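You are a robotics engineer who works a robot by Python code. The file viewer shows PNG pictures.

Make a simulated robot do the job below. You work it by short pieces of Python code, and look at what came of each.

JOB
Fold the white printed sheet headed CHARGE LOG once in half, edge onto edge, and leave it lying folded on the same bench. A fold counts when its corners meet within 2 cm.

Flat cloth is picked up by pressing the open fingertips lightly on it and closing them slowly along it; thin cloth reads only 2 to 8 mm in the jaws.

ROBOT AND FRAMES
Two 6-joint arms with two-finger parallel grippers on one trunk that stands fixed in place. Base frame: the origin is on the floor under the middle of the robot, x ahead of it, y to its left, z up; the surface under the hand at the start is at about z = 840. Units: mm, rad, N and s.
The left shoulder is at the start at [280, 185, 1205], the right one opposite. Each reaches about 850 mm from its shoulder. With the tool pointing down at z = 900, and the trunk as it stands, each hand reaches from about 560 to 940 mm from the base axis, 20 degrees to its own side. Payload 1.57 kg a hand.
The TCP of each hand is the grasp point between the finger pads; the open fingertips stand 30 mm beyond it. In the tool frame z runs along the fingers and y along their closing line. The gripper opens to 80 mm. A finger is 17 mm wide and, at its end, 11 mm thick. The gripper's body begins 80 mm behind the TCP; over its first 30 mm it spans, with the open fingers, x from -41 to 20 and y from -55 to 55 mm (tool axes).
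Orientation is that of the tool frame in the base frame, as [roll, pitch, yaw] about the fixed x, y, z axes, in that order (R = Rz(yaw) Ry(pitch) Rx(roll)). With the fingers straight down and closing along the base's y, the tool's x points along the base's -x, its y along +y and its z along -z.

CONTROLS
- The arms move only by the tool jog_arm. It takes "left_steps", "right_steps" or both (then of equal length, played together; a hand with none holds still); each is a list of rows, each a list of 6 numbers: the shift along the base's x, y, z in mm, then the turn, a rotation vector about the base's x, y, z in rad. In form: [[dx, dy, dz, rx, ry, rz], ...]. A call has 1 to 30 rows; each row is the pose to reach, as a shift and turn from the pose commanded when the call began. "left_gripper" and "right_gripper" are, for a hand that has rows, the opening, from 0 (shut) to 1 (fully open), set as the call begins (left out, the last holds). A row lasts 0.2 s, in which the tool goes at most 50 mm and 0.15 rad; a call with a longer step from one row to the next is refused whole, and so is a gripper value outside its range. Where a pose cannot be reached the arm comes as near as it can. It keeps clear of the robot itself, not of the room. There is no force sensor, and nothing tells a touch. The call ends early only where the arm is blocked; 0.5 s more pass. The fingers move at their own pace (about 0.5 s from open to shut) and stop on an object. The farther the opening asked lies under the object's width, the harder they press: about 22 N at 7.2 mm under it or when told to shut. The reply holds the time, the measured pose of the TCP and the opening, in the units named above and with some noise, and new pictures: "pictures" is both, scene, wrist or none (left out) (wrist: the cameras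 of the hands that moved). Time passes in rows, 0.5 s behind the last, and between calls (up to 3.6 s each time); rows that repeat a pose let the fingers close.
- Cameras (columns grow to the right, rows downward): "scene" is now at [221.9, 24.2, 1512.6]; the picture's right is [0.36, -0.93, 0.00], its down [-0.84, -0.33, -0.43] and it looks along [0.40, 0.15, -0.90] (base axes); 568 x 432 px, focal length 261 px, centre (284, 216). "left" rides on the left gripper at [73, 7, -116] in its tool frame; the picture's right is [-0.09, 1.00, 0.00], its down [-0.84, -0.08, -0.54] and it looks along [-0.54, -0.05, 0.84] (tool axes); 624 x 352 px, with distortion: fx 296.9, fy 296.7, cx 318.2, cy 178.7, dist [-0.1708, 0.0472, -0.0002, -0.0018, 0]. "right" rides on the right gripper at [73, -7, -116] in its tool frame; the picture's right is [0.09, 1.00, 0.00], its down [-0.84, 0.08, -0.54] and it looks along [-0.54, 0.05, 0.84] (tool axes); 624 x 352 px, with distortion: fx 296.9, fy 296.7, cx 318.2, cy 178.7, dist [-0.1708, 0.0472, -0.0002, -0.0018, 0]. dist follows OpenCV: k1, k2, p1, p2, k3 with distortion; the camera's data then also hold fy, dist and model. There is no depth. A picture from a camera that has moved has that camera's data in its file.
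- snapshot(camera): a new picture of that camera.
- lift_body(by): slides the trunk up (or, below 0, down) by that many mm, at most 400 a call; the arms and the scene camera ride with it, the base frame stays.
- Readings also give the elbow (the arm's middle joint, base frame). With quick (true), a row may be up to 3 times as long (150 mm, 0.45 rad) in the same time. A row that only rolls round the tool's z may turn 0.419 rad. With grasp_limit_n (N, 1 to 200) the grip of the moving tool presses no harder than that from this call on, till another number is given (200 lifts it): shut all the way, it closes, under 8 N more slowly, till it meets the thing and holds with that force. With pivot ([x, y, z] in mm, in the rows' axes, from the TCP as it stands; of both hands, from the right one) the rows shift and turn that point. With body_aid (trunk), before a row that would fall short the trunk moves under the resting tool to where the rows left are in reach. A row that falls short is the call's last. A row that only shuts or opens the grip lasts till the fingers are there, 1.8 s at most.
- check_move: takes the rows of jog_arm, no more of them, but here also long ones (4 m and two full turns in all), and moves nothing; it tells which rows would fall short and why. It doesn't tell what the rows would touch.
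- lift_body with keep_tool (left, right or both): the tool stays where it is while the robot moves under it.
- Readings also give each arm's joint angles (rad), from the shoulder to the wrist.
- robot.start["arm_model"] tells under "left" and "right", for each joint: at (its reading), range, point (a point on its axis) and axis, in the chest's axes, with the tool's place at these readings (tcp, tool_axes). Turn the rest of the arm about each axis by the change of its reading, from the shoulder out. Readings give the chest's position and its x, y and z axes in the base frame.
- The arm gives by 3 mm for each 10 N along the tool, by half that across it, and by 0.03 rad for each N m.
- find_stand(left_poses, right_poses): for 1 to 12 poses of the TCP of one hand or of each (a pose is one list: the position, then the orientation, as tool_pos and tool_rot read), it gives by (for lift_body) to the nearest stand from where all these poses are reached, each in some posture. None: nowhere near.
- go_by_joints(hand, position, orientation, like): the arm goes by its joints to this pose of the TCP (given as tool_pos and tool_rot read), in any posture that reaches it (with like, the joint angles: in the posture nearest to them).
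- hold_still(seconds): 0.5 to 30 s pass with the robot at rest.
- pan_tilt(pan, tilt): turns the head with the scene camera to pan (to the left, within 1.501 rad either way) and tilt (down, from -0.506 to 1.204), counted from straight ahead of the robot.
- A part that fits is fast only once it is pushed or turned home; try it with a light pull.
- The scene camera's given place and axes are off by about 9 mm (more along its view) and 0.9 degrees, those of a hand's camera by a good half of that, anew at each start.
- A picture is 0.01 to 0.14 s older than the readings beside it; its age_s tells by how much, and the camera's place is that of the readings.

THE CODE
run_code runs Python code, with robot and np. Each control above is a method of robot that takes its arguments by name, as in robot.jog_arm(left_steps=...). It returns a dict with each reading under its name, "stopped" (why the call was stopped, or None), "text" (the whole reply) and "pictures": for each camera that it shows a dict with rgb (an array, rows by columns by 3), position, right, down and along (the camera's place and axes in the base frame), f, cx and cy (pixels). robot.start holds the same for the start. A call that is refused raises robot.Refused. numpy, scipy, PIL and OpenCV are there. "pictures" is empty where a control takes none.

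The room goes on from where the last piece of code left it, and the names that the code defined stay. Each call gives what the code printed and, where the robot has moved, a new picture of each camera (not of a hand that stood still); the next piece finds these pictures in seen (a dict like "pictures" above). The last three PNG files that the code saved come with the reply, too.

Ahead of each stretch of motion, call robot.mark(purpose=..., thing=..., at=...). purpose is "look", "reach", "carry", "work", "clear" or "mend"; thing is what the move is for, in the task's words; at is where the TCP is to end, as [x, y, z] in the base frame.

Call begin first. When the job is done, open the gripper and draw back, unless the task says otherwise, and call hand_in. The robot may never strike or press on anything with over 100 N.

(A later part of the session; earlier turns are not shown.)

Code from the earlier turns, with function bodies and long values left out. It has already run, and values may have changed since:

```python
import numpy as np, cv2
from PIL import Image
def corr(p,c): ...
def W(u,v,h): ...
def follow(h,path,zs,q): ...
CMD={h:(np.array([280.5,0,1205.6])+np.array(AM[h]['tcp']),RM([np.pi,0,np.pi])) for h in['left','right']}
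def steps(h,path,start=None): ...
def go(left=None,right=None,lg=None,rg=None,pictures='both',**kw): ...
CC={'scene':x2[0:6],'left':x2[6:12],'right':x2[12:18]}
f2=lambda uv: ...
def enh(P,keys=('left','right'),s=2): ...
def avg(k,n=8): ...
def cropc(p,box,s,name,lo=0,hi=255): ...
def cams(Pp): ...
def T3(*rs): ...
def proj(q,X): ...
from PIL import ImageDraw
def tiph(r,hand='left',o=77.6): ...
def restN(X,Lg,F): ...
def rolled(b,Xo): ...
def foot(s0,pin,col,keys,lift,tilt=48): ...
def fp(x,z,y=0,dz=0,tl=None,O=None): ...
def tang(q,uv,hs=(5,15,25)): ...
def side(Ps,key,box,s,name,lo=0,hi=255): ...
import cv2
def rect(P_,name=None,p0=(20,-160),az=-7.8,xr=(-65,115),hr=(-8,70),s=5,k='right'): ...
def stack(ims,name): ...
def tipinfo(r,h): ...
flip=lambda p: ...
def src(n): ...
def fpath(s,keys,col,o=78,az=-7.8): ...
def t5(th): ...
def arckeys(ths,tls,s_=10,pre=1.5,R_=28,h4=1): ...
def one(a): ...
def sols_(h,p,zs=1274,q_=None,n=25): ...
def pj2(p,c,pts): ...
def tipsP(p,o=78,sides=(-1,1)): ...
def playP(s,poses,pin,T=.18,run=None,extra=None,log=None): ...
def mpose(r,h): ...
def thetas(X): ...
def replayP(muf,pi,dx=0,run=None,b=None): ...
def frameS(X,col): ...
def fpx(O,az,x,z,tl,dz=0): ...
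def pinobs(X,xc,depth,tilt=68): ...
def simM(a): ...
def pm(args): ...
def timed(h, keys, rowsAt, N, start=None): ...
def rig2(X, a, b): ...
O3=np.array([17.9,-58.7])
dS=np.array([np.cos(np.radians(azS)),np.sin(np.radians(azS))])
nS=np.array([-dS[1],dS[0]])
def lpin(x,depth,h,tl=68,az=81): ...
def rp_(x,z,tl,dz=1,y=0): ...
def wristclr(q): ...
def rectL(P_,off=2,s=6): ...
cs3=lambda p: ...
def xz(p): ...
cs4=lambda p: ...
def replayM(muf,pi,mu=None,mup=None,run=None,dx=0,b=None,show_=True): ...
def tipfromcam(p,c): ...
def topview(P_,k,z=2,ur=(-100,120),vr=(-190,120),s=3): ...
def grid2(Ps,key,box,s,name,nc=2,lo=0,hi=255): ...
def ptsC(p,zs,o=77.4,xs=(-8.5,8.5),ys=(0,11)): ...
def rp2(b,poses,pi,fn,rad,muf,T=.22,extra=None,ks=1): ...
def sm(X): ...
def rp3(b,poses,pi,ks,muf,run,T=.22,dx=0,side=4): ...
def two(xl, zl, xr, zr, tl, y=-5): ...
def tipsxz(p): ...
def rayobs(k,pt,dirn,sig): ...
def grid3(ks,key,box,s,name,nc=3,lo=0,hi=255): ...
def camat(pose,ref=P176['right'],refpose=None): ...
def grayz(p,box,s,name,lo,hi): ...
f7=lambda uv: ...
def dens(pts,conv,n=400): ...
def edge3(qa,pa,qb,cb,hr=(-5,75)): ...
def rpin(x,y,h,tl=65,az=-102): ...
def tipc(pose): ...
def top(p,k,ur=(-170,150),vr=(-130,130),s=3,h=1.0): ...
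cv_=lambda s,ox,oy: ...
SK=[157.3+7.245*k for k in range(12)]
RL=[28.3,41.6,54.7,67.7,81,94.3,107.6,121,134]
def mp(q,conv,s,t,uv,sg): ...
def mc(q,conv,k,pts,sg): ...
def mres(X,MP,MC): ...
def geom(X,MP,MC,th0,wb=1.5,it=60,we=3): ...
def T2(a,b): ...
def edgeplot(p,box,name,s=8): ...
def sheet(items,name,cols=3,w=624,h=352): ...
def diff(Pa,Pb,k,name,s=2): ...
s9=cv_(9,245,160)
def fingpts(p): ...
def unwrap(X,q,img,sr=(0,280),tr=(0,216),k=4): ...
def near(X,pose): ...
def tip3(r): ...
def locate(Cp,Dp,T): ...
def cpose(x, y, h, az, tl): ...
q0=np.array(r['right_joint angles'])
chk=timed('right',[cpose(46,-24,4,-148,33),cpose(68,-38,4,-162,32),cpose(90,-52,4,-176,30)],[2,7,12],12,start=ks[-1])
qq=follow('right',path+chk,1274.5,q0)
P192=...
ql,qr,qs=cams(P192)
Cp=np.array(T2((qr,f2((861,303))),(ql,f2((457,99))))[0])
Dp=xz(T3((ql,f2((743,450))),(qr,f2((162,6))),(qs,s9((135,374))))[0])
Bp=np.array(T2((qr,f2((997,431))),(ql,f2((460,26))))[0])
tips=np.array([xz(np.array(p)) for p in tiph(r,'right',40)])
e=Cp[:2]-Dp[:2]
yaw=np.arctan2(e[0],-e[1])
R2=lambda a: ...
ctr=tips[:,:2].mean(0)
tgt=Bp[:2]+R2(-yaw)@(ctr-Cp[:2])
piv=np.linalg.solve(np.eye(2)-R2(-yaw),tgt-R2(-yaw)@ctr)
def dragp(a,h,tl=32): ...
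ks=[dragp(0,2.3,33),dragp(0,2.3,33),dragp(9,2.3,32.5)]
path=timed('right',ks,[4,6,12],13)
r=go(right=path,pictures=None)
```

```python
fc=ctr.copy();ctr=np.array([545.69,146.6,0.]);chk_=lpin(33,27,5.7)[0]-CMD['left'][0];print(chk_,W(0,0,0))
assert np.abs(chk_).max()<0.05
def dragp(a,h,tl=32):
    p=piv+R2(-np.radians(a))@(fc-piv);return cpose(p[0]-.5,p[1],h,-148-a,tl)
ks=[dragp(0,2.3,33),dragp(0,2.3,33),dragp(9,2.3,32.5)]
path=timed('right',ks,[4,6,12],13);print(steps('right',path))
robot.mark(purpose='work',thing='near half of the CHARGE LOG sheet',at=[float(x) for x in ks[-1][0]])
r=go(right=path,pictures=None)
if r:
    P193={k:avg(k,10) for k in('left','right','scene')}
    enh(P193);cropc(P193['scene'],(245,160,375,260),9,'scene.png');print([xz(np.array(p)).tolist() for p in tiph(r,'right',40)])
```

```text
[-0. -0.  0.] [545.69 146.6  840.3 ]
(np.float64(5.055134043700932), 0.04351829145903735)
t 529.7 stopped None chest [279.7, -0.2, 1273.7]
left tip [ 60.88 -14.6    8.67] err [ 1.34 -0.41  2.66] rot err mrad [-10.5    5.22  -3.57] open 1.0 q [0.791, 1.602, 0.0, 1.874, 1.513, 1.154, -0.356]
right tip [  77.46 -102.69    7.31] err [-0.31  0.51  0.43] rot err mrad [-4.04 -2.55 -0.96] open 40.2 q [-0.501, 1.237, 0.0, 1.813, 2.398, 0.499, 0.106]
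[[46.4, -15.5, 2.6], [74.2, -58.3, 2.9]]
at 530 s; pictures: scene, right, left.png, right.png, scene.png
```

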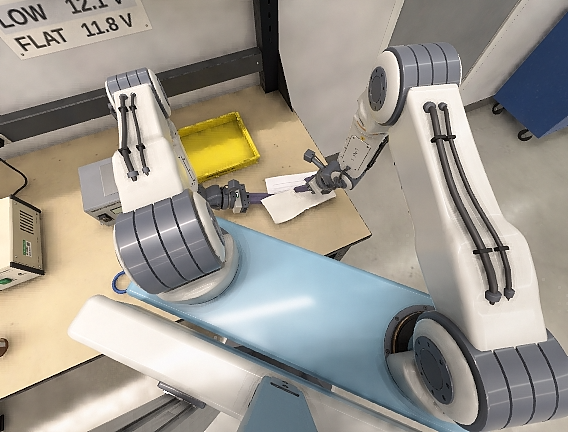

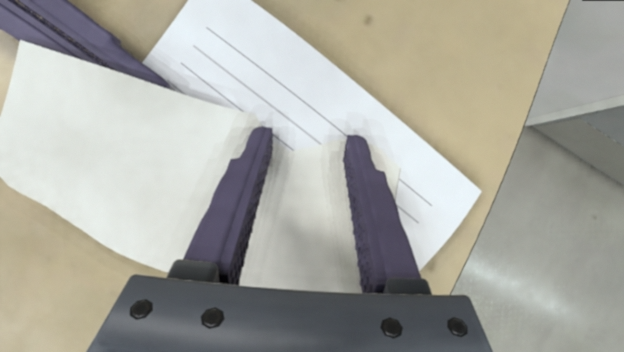

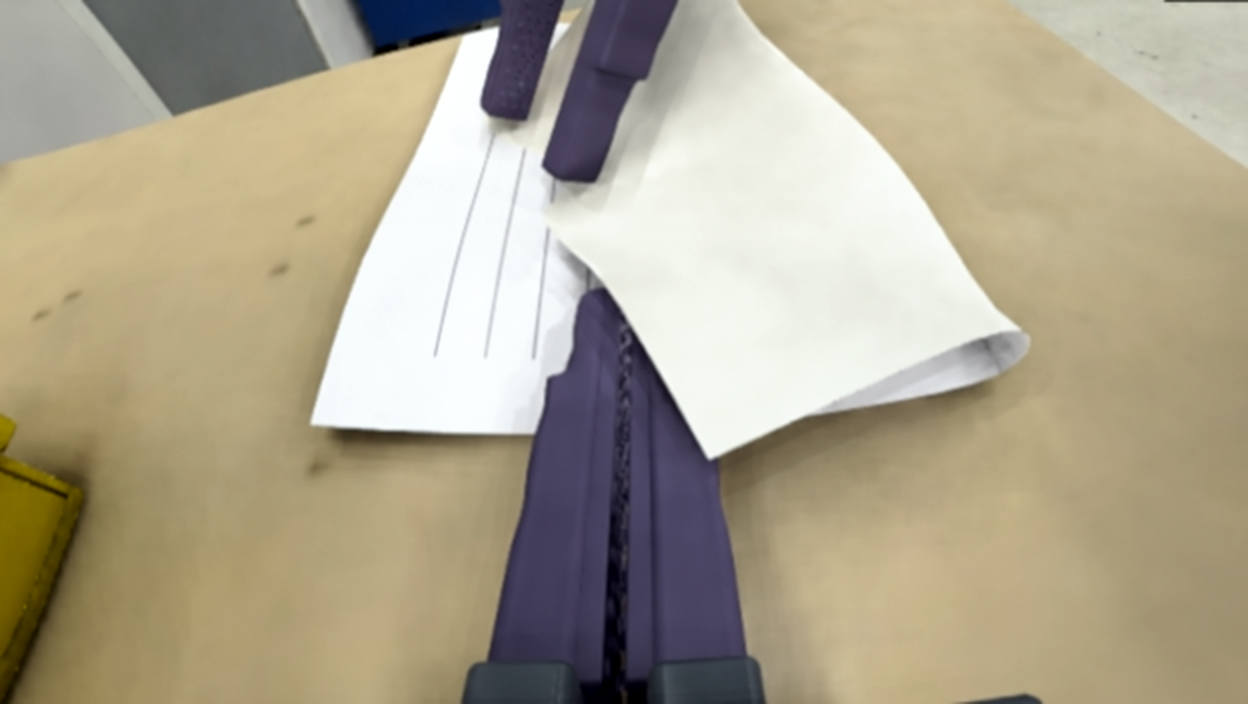

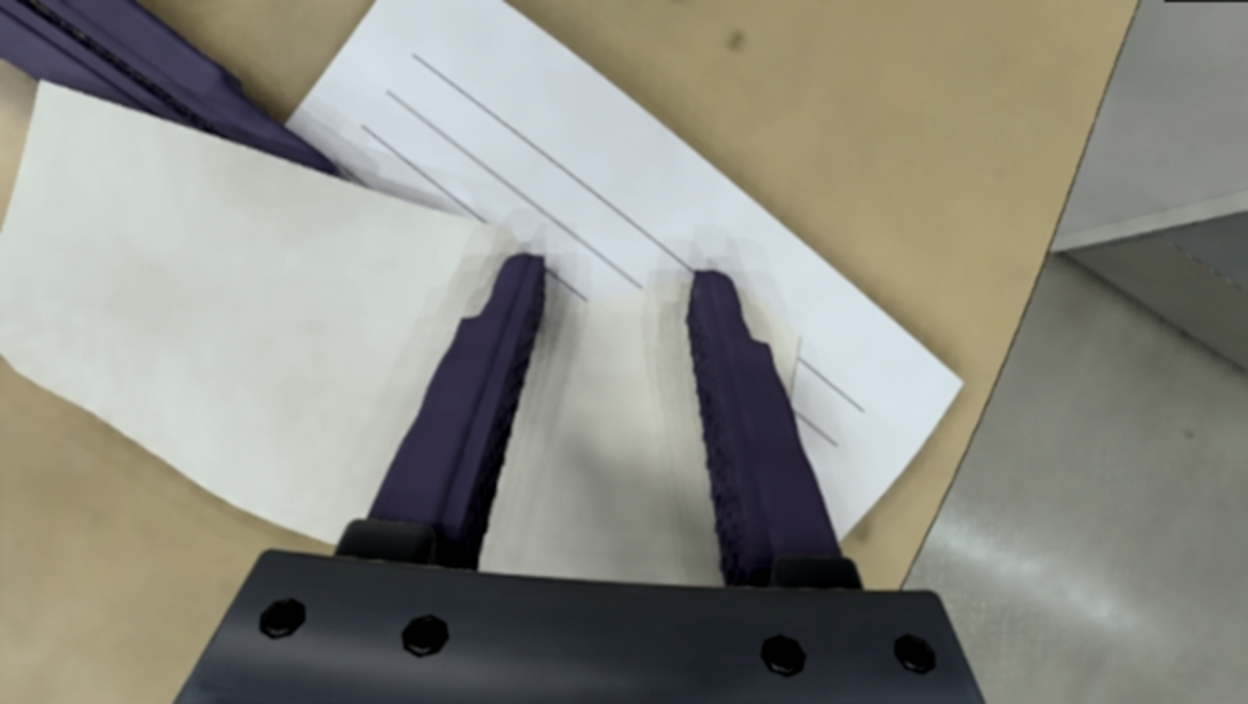

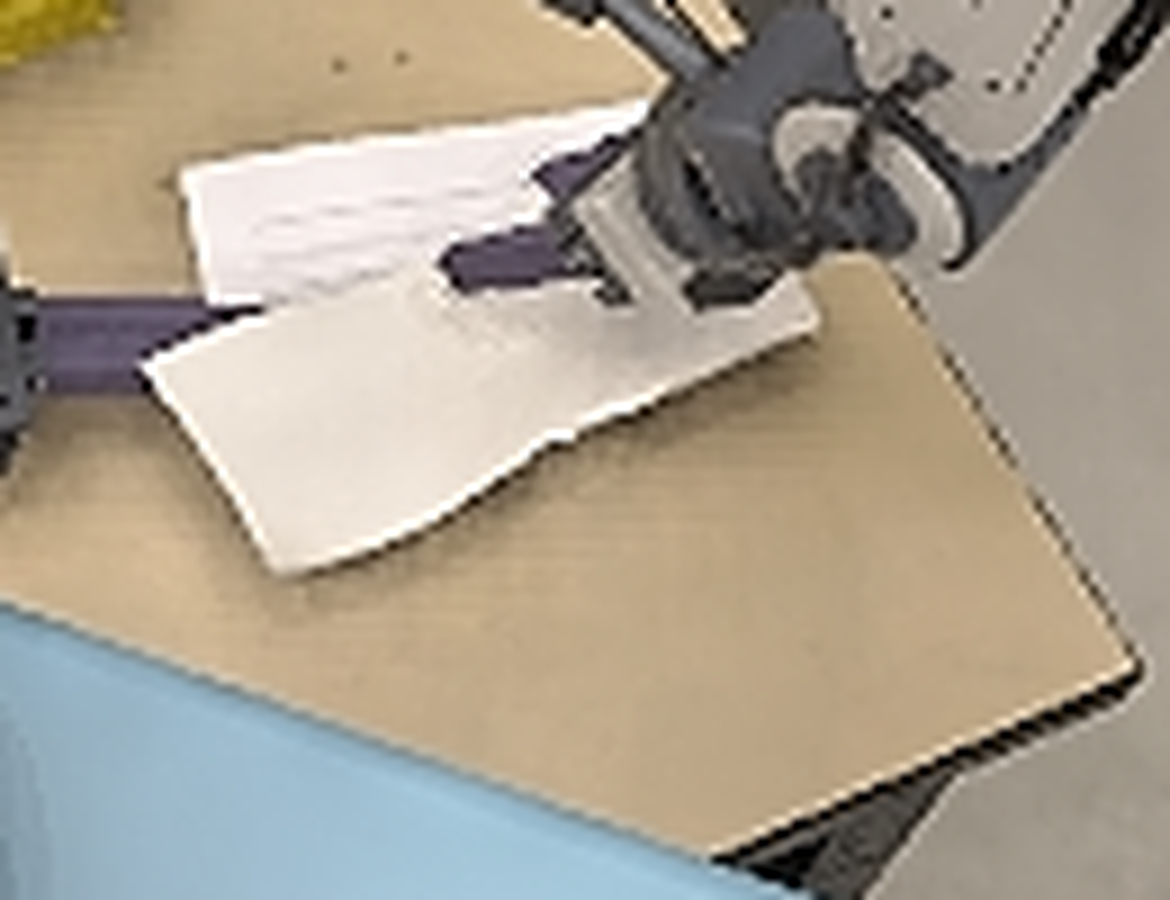

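```python
ks=[cpose(60,-50,22,-152,34),cpose(52,-105,52,-130,42),cpose(25,-165,62,-108,50)]
path=timed('right',ks,[4,10,16],17);print(steps('right',path))
q0=np.array(r['right_joint angles']);qq=follow('right',path,1274.5,q0);print(np.round([q for q,e in qq[::4]],2),max(e for q,e in qq))
robot.mark(purpose='mend',thing='puckered crease of the CHARGE LOG sheet',at=[float(x) for x in ks[-1][0]])
r=go(right=path,rg=0.36,pictures=None)
if r:
    r=robot.hold_still(seconds=1.0)
    P194={k:avg(k,10) for k in('left','right','scene')}
    enh(P194);cropc(P194['scene'],(245,160,375,260),9,'scene.png')
```

```text
(np.float64(12.81889945640372), 0.07882906637893483)
[[-0.49  1.22  0.    1.82  2.36  0.5   0.12]
 [-0.4   1.18  0.    1.83  2.09  0.53  0.21]
 [-0.22  1.2   0.    1.7   1.5   0.69  0.39]
 [-0.08  1.27  0.    1.47  1.08  0.93  0.5 ]
 [-0.01  1.38  0.    1.22  0.85  1.18  0.54]] 2.8539508920999993e-11
t 533.6 stopped None chest [279.7, -0.2, 1273.7]
left tip [ 60.94 -14.61   8.67] err [ 1.34 -0.41  2.66] rot err mrad [-10.61   4.49  -1.71] open 1.0 q [0.791, 1.602, 0.0, 1.874, 1.513, 1.154, -0.356]
right tip [  14.6  -220.49   68.08] err [-1.22 -0.03 -0.4 ] rot err mrad [-4.07 -7.2  -5.81] open 27.8 q [-0.009, 1.368, 0.0, 1.236, 0.86, 1.168, 0.525]
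at 535 s; pictures: scene, right, left.png, right.png, scene.png
```

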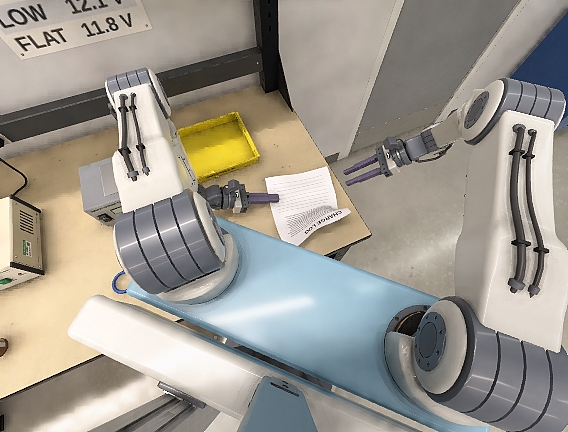

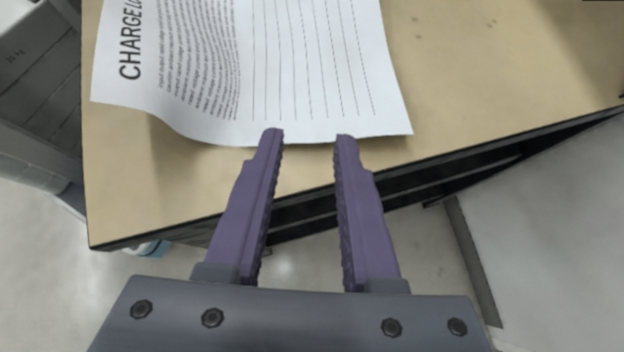

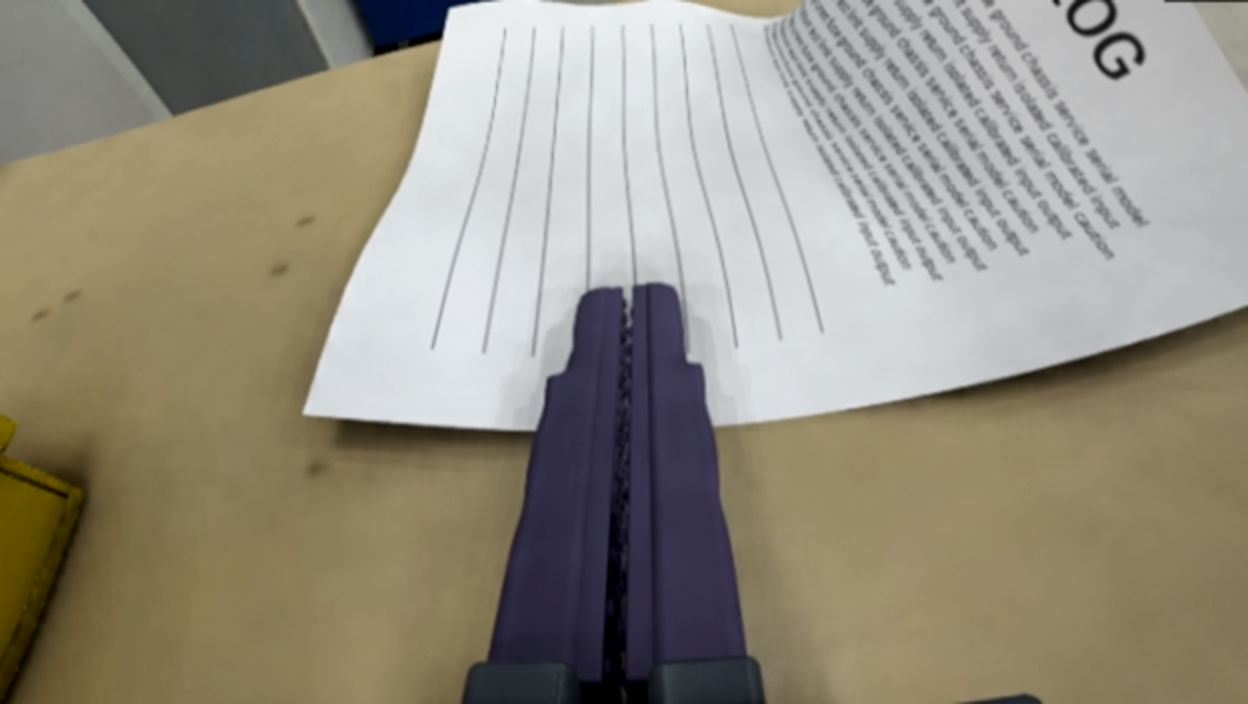

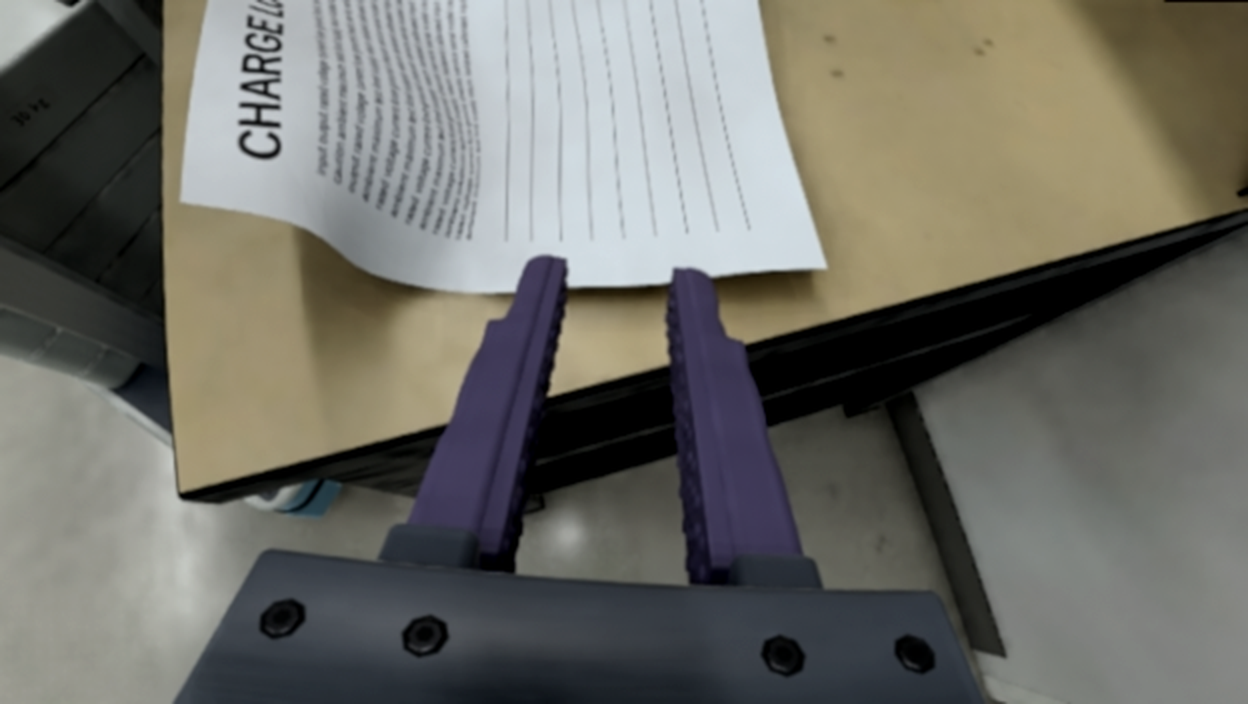

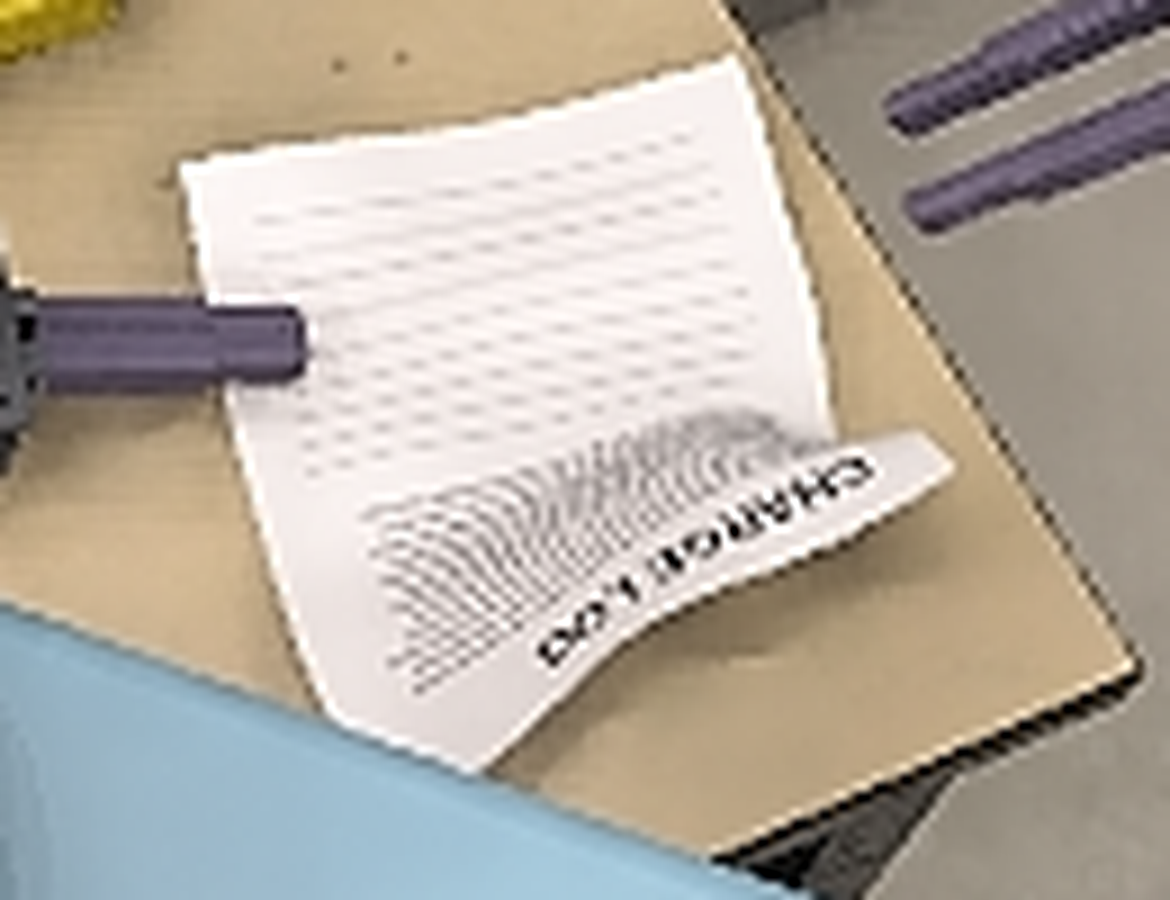

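```python
ks=[cpose(-10,-105,48,-102,43),cpose(-29,-68,24,-100,39),cpose(-30,-66,-1.0,-100,38)]
path=timed('right',ks,[5,9,15],16);print(steps('right',path))
robot.mark(purpose='mend',thing='puckered crease of the CHARGE LOG sheet',at=[float(x) for x in ks[-1][0]])
r=go(right=path,pictures=None)
if r:
    P195={k:avg(k,10) for k in('left','right','scene')}
    enh(P195);cropc(P195['scene'],(245,160,375,260),9,'scene.png');print([xz(np.array(p)).tolist() for p in tiph(r,'right',r['right_opening'])])
```

```text
(np.float64(15.848213485151803), 0.0383971900219723)
t 538.2 stopped None chest [279.6, -0.2, 1273.7]
left tip [ 60.56 -14.46   8.67] err [ 1.05 -0.27  2.66] rot err mrad [-10.39   5.95  -4.43] open 1.0 q [0.791, 1.602, 0.0, 1.874, 1.511, 1.154, -0.354]
right tip [ -21.26 -112.16    5.51] err [ 0.59 -0.32  1.23] rot err mrad [ 2.24 -3.27 -1.01] open 27.8 q [-0.244, 1.316, 0.0, 1.604, 1.005, 0.764, 0.304]
[[-48.7, -66.1, 0.2], [-9.9, -66.1, 0.3]]
at 538 s; pictures: scene, right, left.png, right.png, scene.png
```

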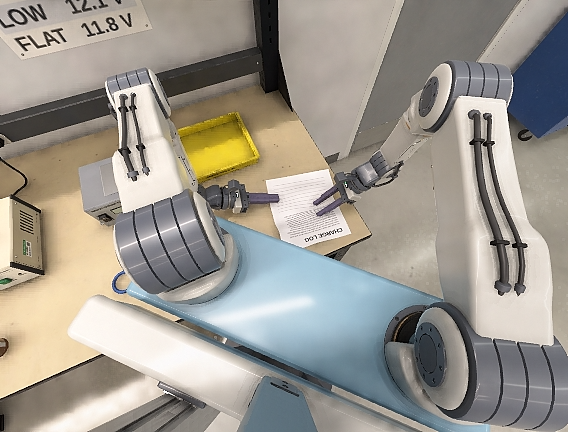

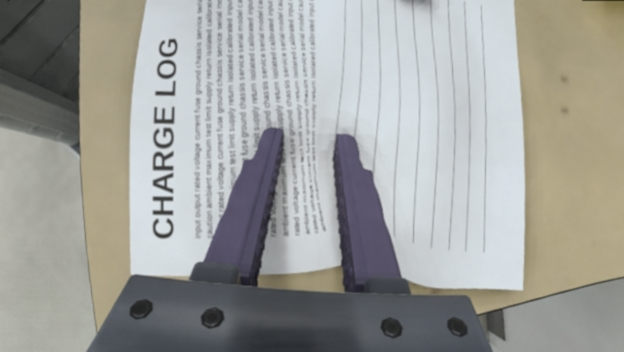

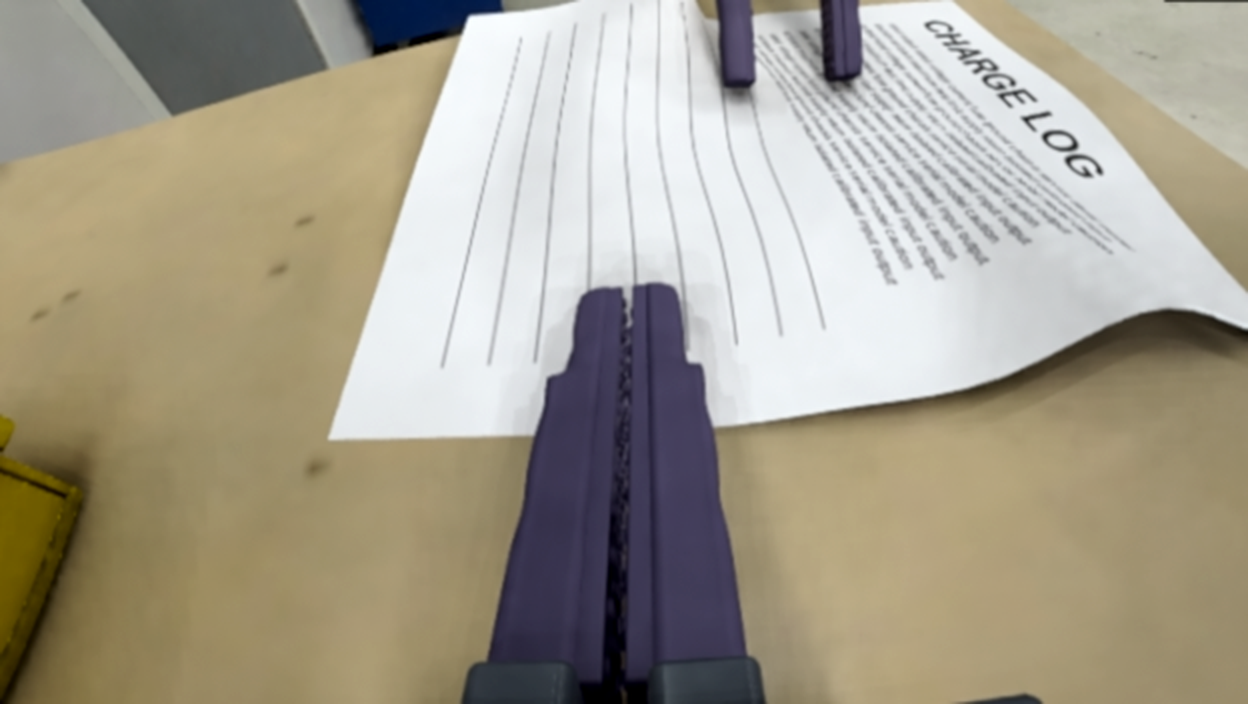

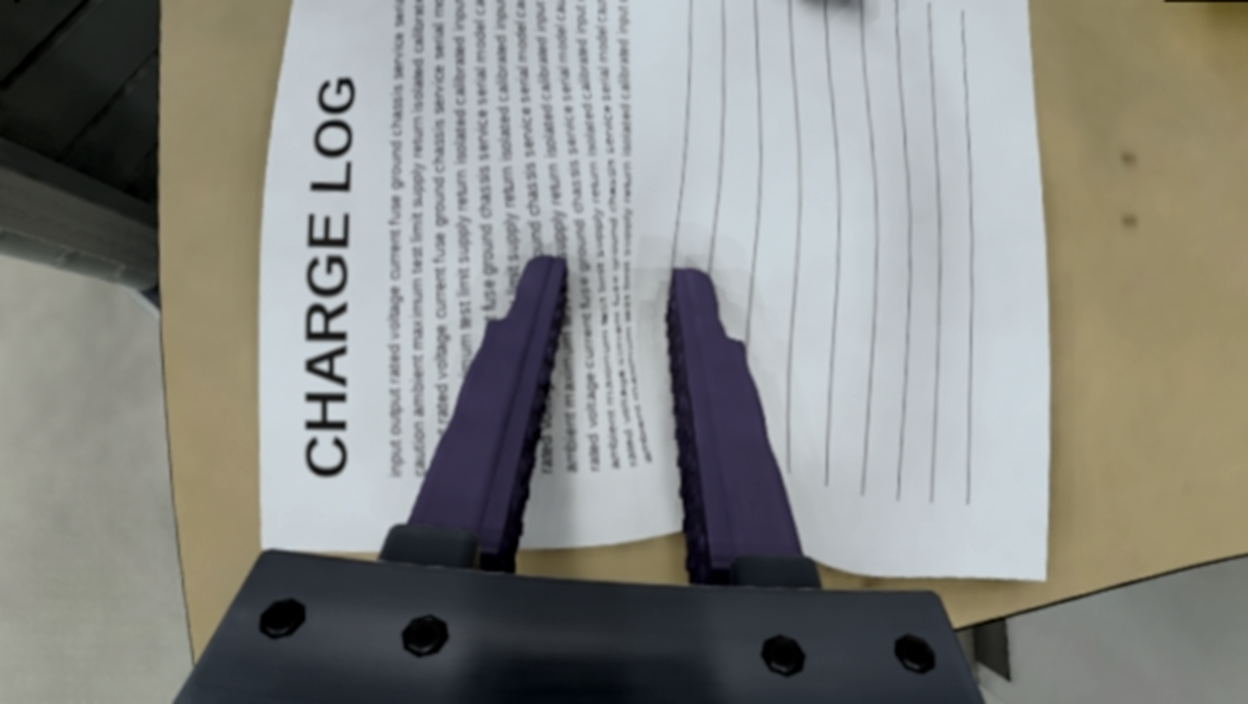

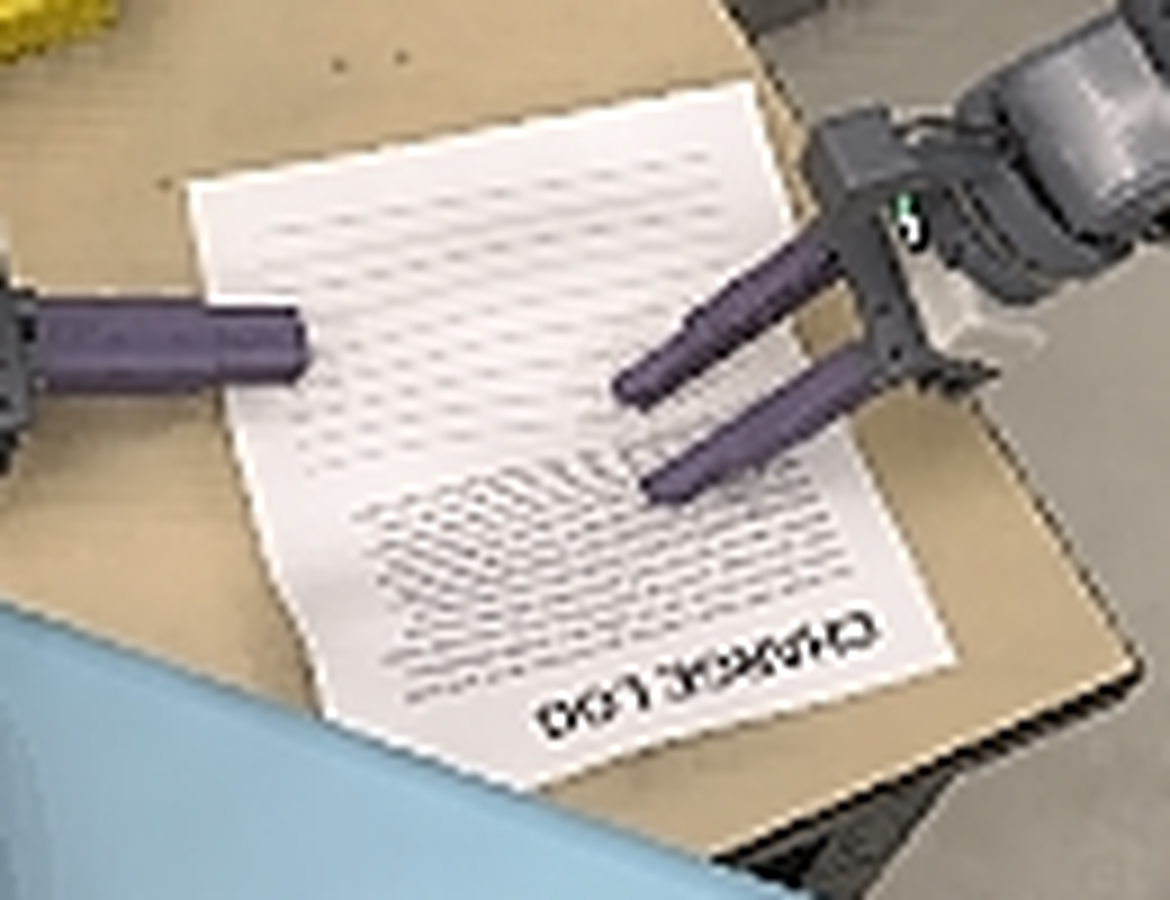

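```python
def topS(p,k,xr=(-175,125),yr=(-150,90),s=5,h=1.5):
    q=corr(p,CC[k]);xs=np.arange(xr[0],xr[1],1/s);ys=np.arange(yr[1],yr[0],-1/s);XX,YY=np.meshgrid(xs,ys)
    uvl=O3+XX.reshape(-1,1)*dS+YY.reshape(-1,1)*nS;o=W(0,0,0);pts=o+uvl[:,:1]*(W(1,0,0)-o)+uvl[:,1:]*(W(0,1,0)-o)+h*(W(0,0,1)-o)
    uv=proj(q,pts).reshape(*XX.shape,2).astype(np.float32);a=cv2.remap(p['rgb'],uv[...,0],uv[...,1],cv2.INTER_CUBIC)
    im=Image.fromarray(np.clip((a.astype(float)-70)*1.7,0,255).astype(np.uint8));d=ImageDraw.Draw(im)
    for x in range(-160,121,20):
        for y in range(-140,81,20):
            X_=(x-xr[0])*s;Y_=(yr[1]-y)*s;d.line([X_-3,Y_,X_+3,Y_],fill='red');d.line([X_,Y_-3,X_,Y_+3],fill='red')
        d.text(((x-xr[0])*s+2,im.height-14),str(x),fill='blue')
    for y in range(-140,81,20): d.text((2,(yr[1]-y)*s),str(y),fill='blue')
    return im
Pr195=avg('right',25);topS(Pr195,'right').save('top.png')
```

```text
at 538 s; pictures: top.png
```

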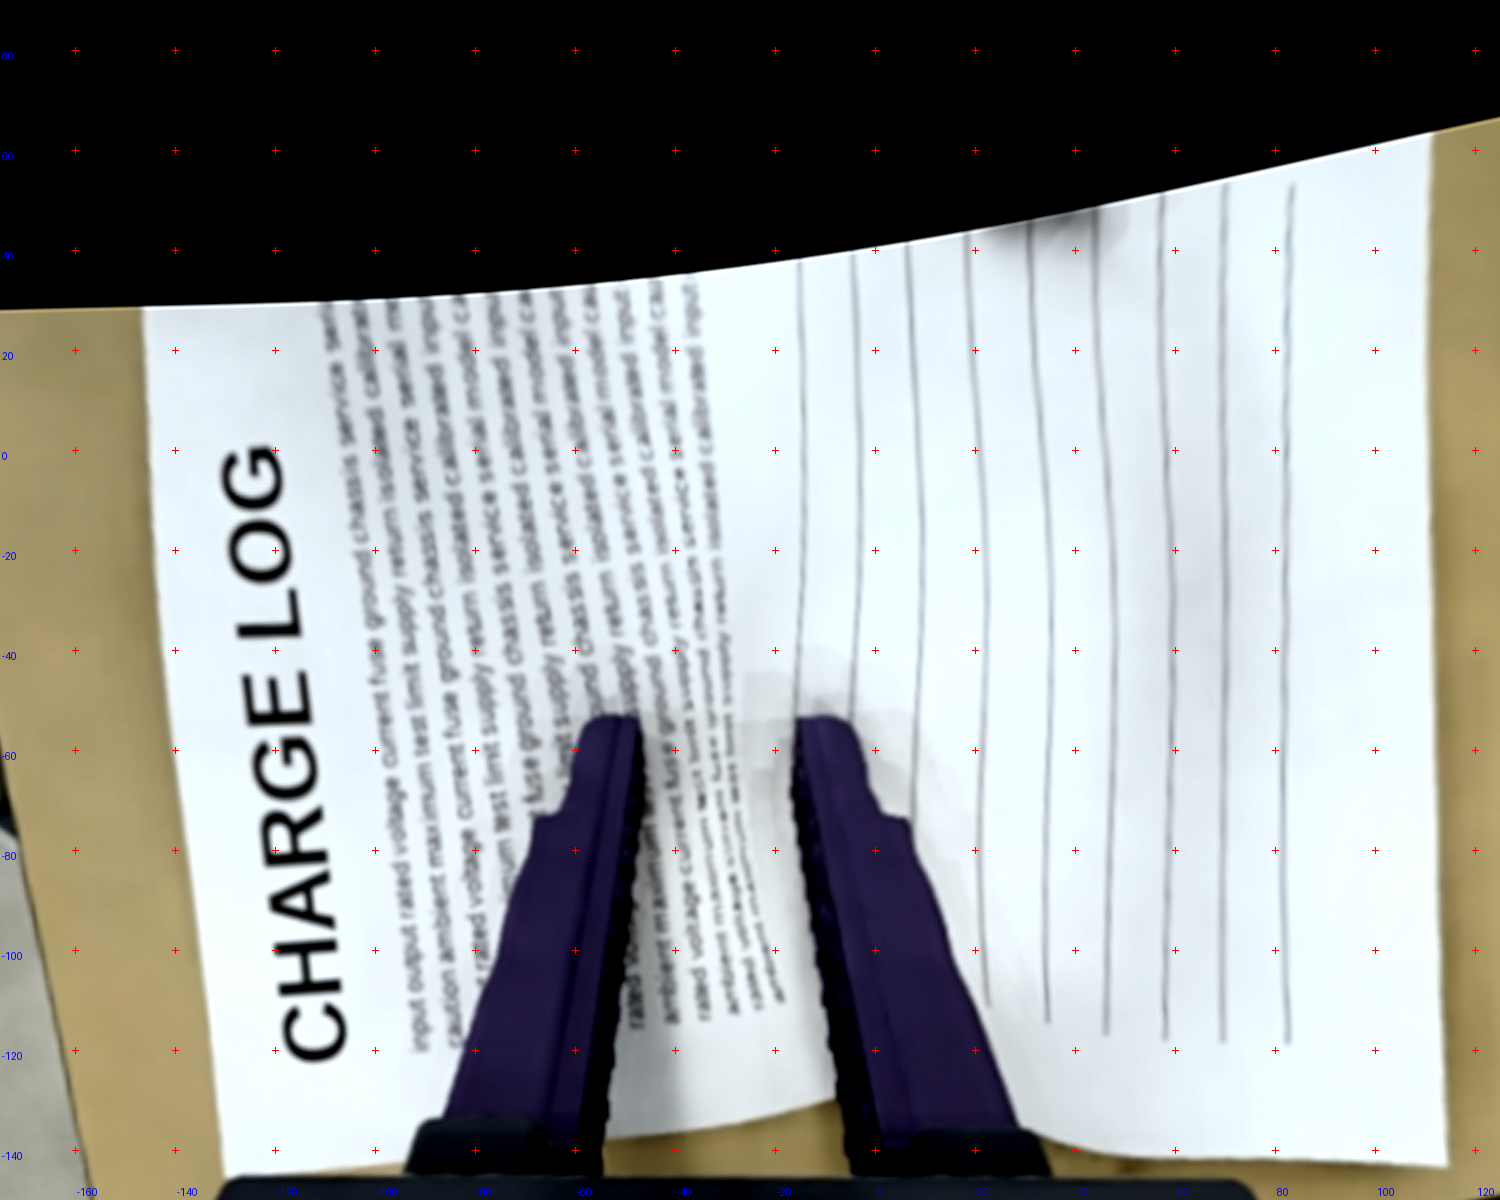

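```python
k=cpose(-30,-66,-2.6,-100,38)
robot.mark(purpose='mend',thing='puckered crease of the CHARGE LOG sheet',at=[float(x) for x in k[0]])
r=go(right=[k,k],pictures=None)
r=go(right=[k,k,k],rg=41/80,pictures=None)
P196={k_:avg(k_,12) for k_ in('left','right','scene')}
topS(P196['right'],'right',s=4).save('top.png');enh(P196,('left',));print([xz(np.array(p)).tolist() for p in tiph(r,'right',r['right_opening'])])
```

```text
t 538.7 stopped None chest [279.4, -0.2, 1273.9]
left tip [ 59.7  -14.43   8.87] err [ 0.13 -0.23  2.86] rot err mrad [-10.5    5.22  -2.57] open 1.0 q [0.791, 1.602, 0.0, 1.873, 1.511, 1.154, -0.354]
right tip [ -21.23 -112.31    5.55] err [ 0.67 -0.53  2.83] rot err mrad [ 4.49 -2.06  0.22] open 27.9 q [-0.243, 1.318, 0.0, 1.6, 1.004, 0.768, 0.305]
t 539.7 stopped None chest [279.4, -0.1, 1273.7]
left tip [ 59.15 -14.64   8.85] err [-0.35 -0.46  2.86] rot err mrad [-9.34  6.16 -4.35] open 1.0 q [0.789, 1.602, 0.0, 1.874, 1.511, 1.154, -0.354]
right tip [ -20.48 -112.26    6.4 ] err [ 1.23 -0.51  3.63] rot err mrad [ 6.89 -5.68 -5.25] open 40.2 q [-0.243, 1.318, 0.0, 1.602, 1.012, 0.766, 0.298]
[[-54.1, -65.9, 1.0], [-2.9, -66.2, 1.2]]
at 540 s; pictures: scene, right, top.png, left.png
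```

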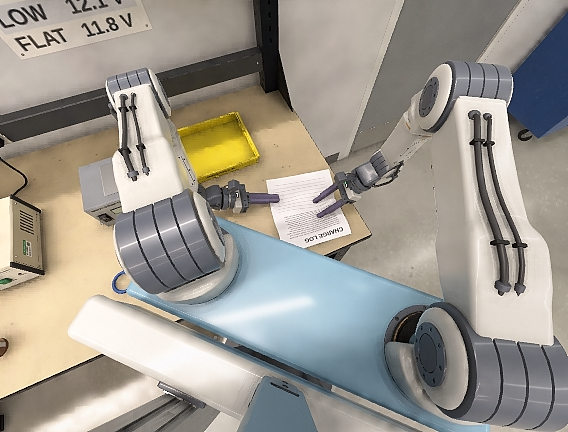

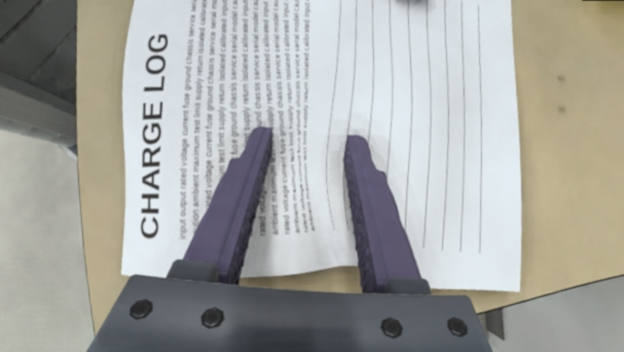

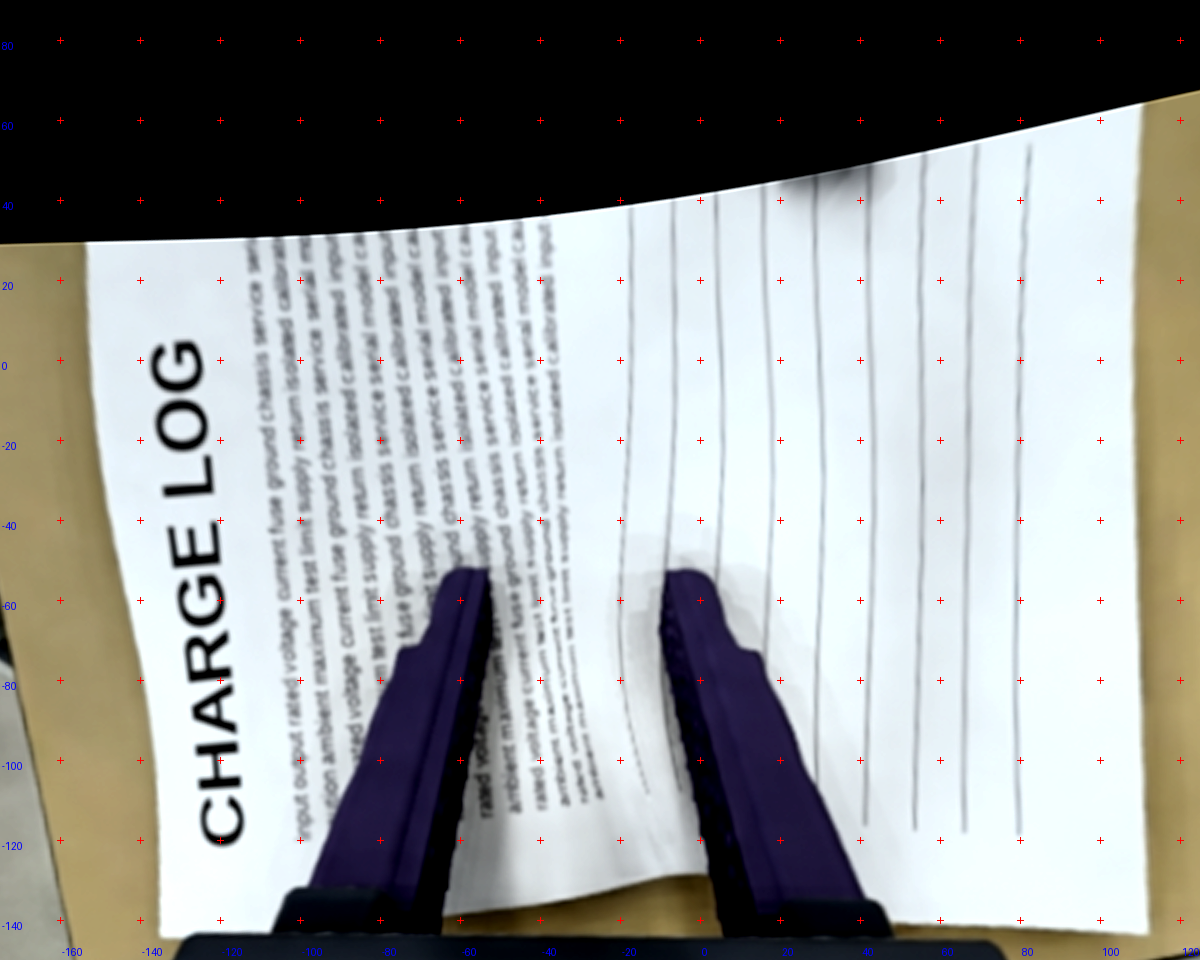

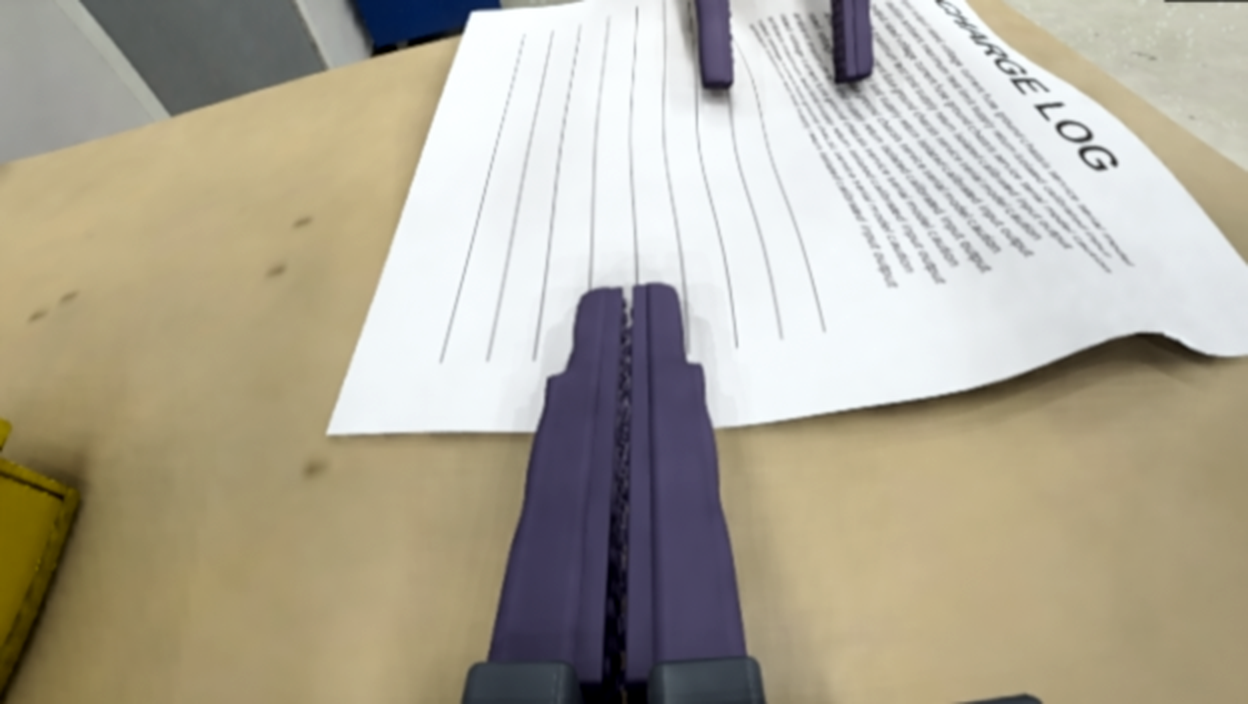

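```python
from scipy.ndimage import gaussian_filter
from scipy.signal import find_peaks
def topA(p,k,xr=(-175,125),yr=(-150,90),s=8,h=2.0):
    q=corr(p,CC[k]);xs=np.arange(xr[0],xr[1],1/s);ys=np.arange(yr[1],yr[0],-1/2);XX,YY=np.meshgrid(xs,ys)
    uvl=O3+XX.reshape(-1,1)*dS+YY.reshape(-1,1)*nS;o=W(0,0,0);pts=o+uvl[:,:1]*(W(1,0,0)-o)+uvl[:,1:]*(W(0,1,0)-o)+h*(W(0,0,1)-o)
    uv=proj(q,pts).reshape(*XX.shape,2).astype(np.float32);return xs,ys,cv2.remap(p['rgb'].astype(np.float32).mean(2),uv[...,0],uv[...,1],cv2.INTER_CUBIC)
Sall=np.array(RL+SK)
def linepos(p,y,k='right',sh=0.0):
    xs,ys,A=topA(p,k);i=np.argmin(abs(ys-y));rowsA=np.array([np.interp(xs,xs+sh*(ys[j]-y)*(xs<-24),A[j]) for j in range(i-14,i+15)])
    v=rowsA.mean(0);d=gaussian_filter(v,24)-gaussian_filter(v,7);pk,_=find_peaks(d,height=1.2,distance=28);pk=[j for j in pk if -125<xs[j]<90]
    out=[xs[j]+(d[j-1]-d[j+1])/(2*(d[j-1]-2*d[j]+d[j+1]))/8 for j in pk];return np.array(out[::-1])
for nm,pp in(('195',Pr195),('196',P196['right'])):
  for y in(20,5,-10,-25,-40):
    x=linepos(pp,y,sh=.13)
    if len(x)>=21: x=x[:21];print(nm,y,' '.join('%3d'%v for v in np.round(-np.diff(x)/np.diff(Sall)*100)))
    else: print(nm,y,len(x),np.round(x,1))
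print('s     ',' '.join('%3d'%v for v in (Sall[1:]+Sall[:-1])/2))
for y in(-60,-75,-90,-105): print(y,np.round(linepos(P196['right'],y,sh=.13),1).tolist())
```

```text
195 20  97  93  97  95  93  89  83  84  91  93  90  89  88  89  90  92  93  92  91  90
195 5  95  88  95  94  94  91  86  85  86  86  86  87  88  90  91  93  93  92  90  92
195 -10  93  86  91  93  95  93  91  86  79  78  79  84  89  93  93  95  93  93  92  91
195 -25  90  82  90  94  96  96  94  87  72  66  75  79  90  94  97  96  96  93  92  92
195 -40  89  81  88  95  98  98  97  86  64  59  64  77  87  97  99  99  97  94  92  94
196 20  98  95 100  98  96  88  81  82  89  92  90  89  89  90  91  93  94  95  92  95
196 5  96  92  98  96  95  89  85  83  85  86  86  86  88  90  91  95  94  95  95  97
196 -10  94  89  95  96  93  92  89  85  79  78  80  84  88  93  94  96  96  96  97  98
196 -25  94  87  93  95  95  93  93  86  73  68  74  80  89  93  98  97  99  97  97  98
196 -40  93  86  93  96  96  96  95  86  66  60  65  79  87  96  99 101 100  98 101  99
s       34  48  61  74  87 100 114 127 145 160 168 175 182 189 197 204 211 218 226 233
-60 [78.6, 66.0, 54.7, 42.5, 29.7, 16.6, 3.3, -8.3, -20.1, -33.3, -36.7, -41.1, -46.1, -53.4, -62.4, -66.6, -74.4, -82.0, -89.5, -96.6, -103.8, -120.2]
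-75 [78.4, 65.9, 54.3, 41.9, 29.0, 15.0, 6.9, -7.8, -19.9, -31.8, -39.1, -44.2, -51.2, -55.4, -67.0, -73.9, -80.3, -87.5, -95.1, -102.5, -118.7, -123.0]
-90 [78.6, 65.7, 53.9, 41.5, 28.9, 18.9, -4.0, -17.8, -32.7, -37.0, -42.2, -48.9, -57.9, -78.5, -86.4, -93.8, -101.2, -119.7, -124.7]
-105 [78.9, 65.5, 53.4, 41.2, 28.8, 24.2, -0.7, -14.8, -26.2, -30.0, -34.7, -40.3, -47.1, -53.8, -61.0, -71.6, -84.0, -92.4, -99.8, -116.8, -120.4, -123.8]
at 540 s; pictures: none, as the robot has not moved
```

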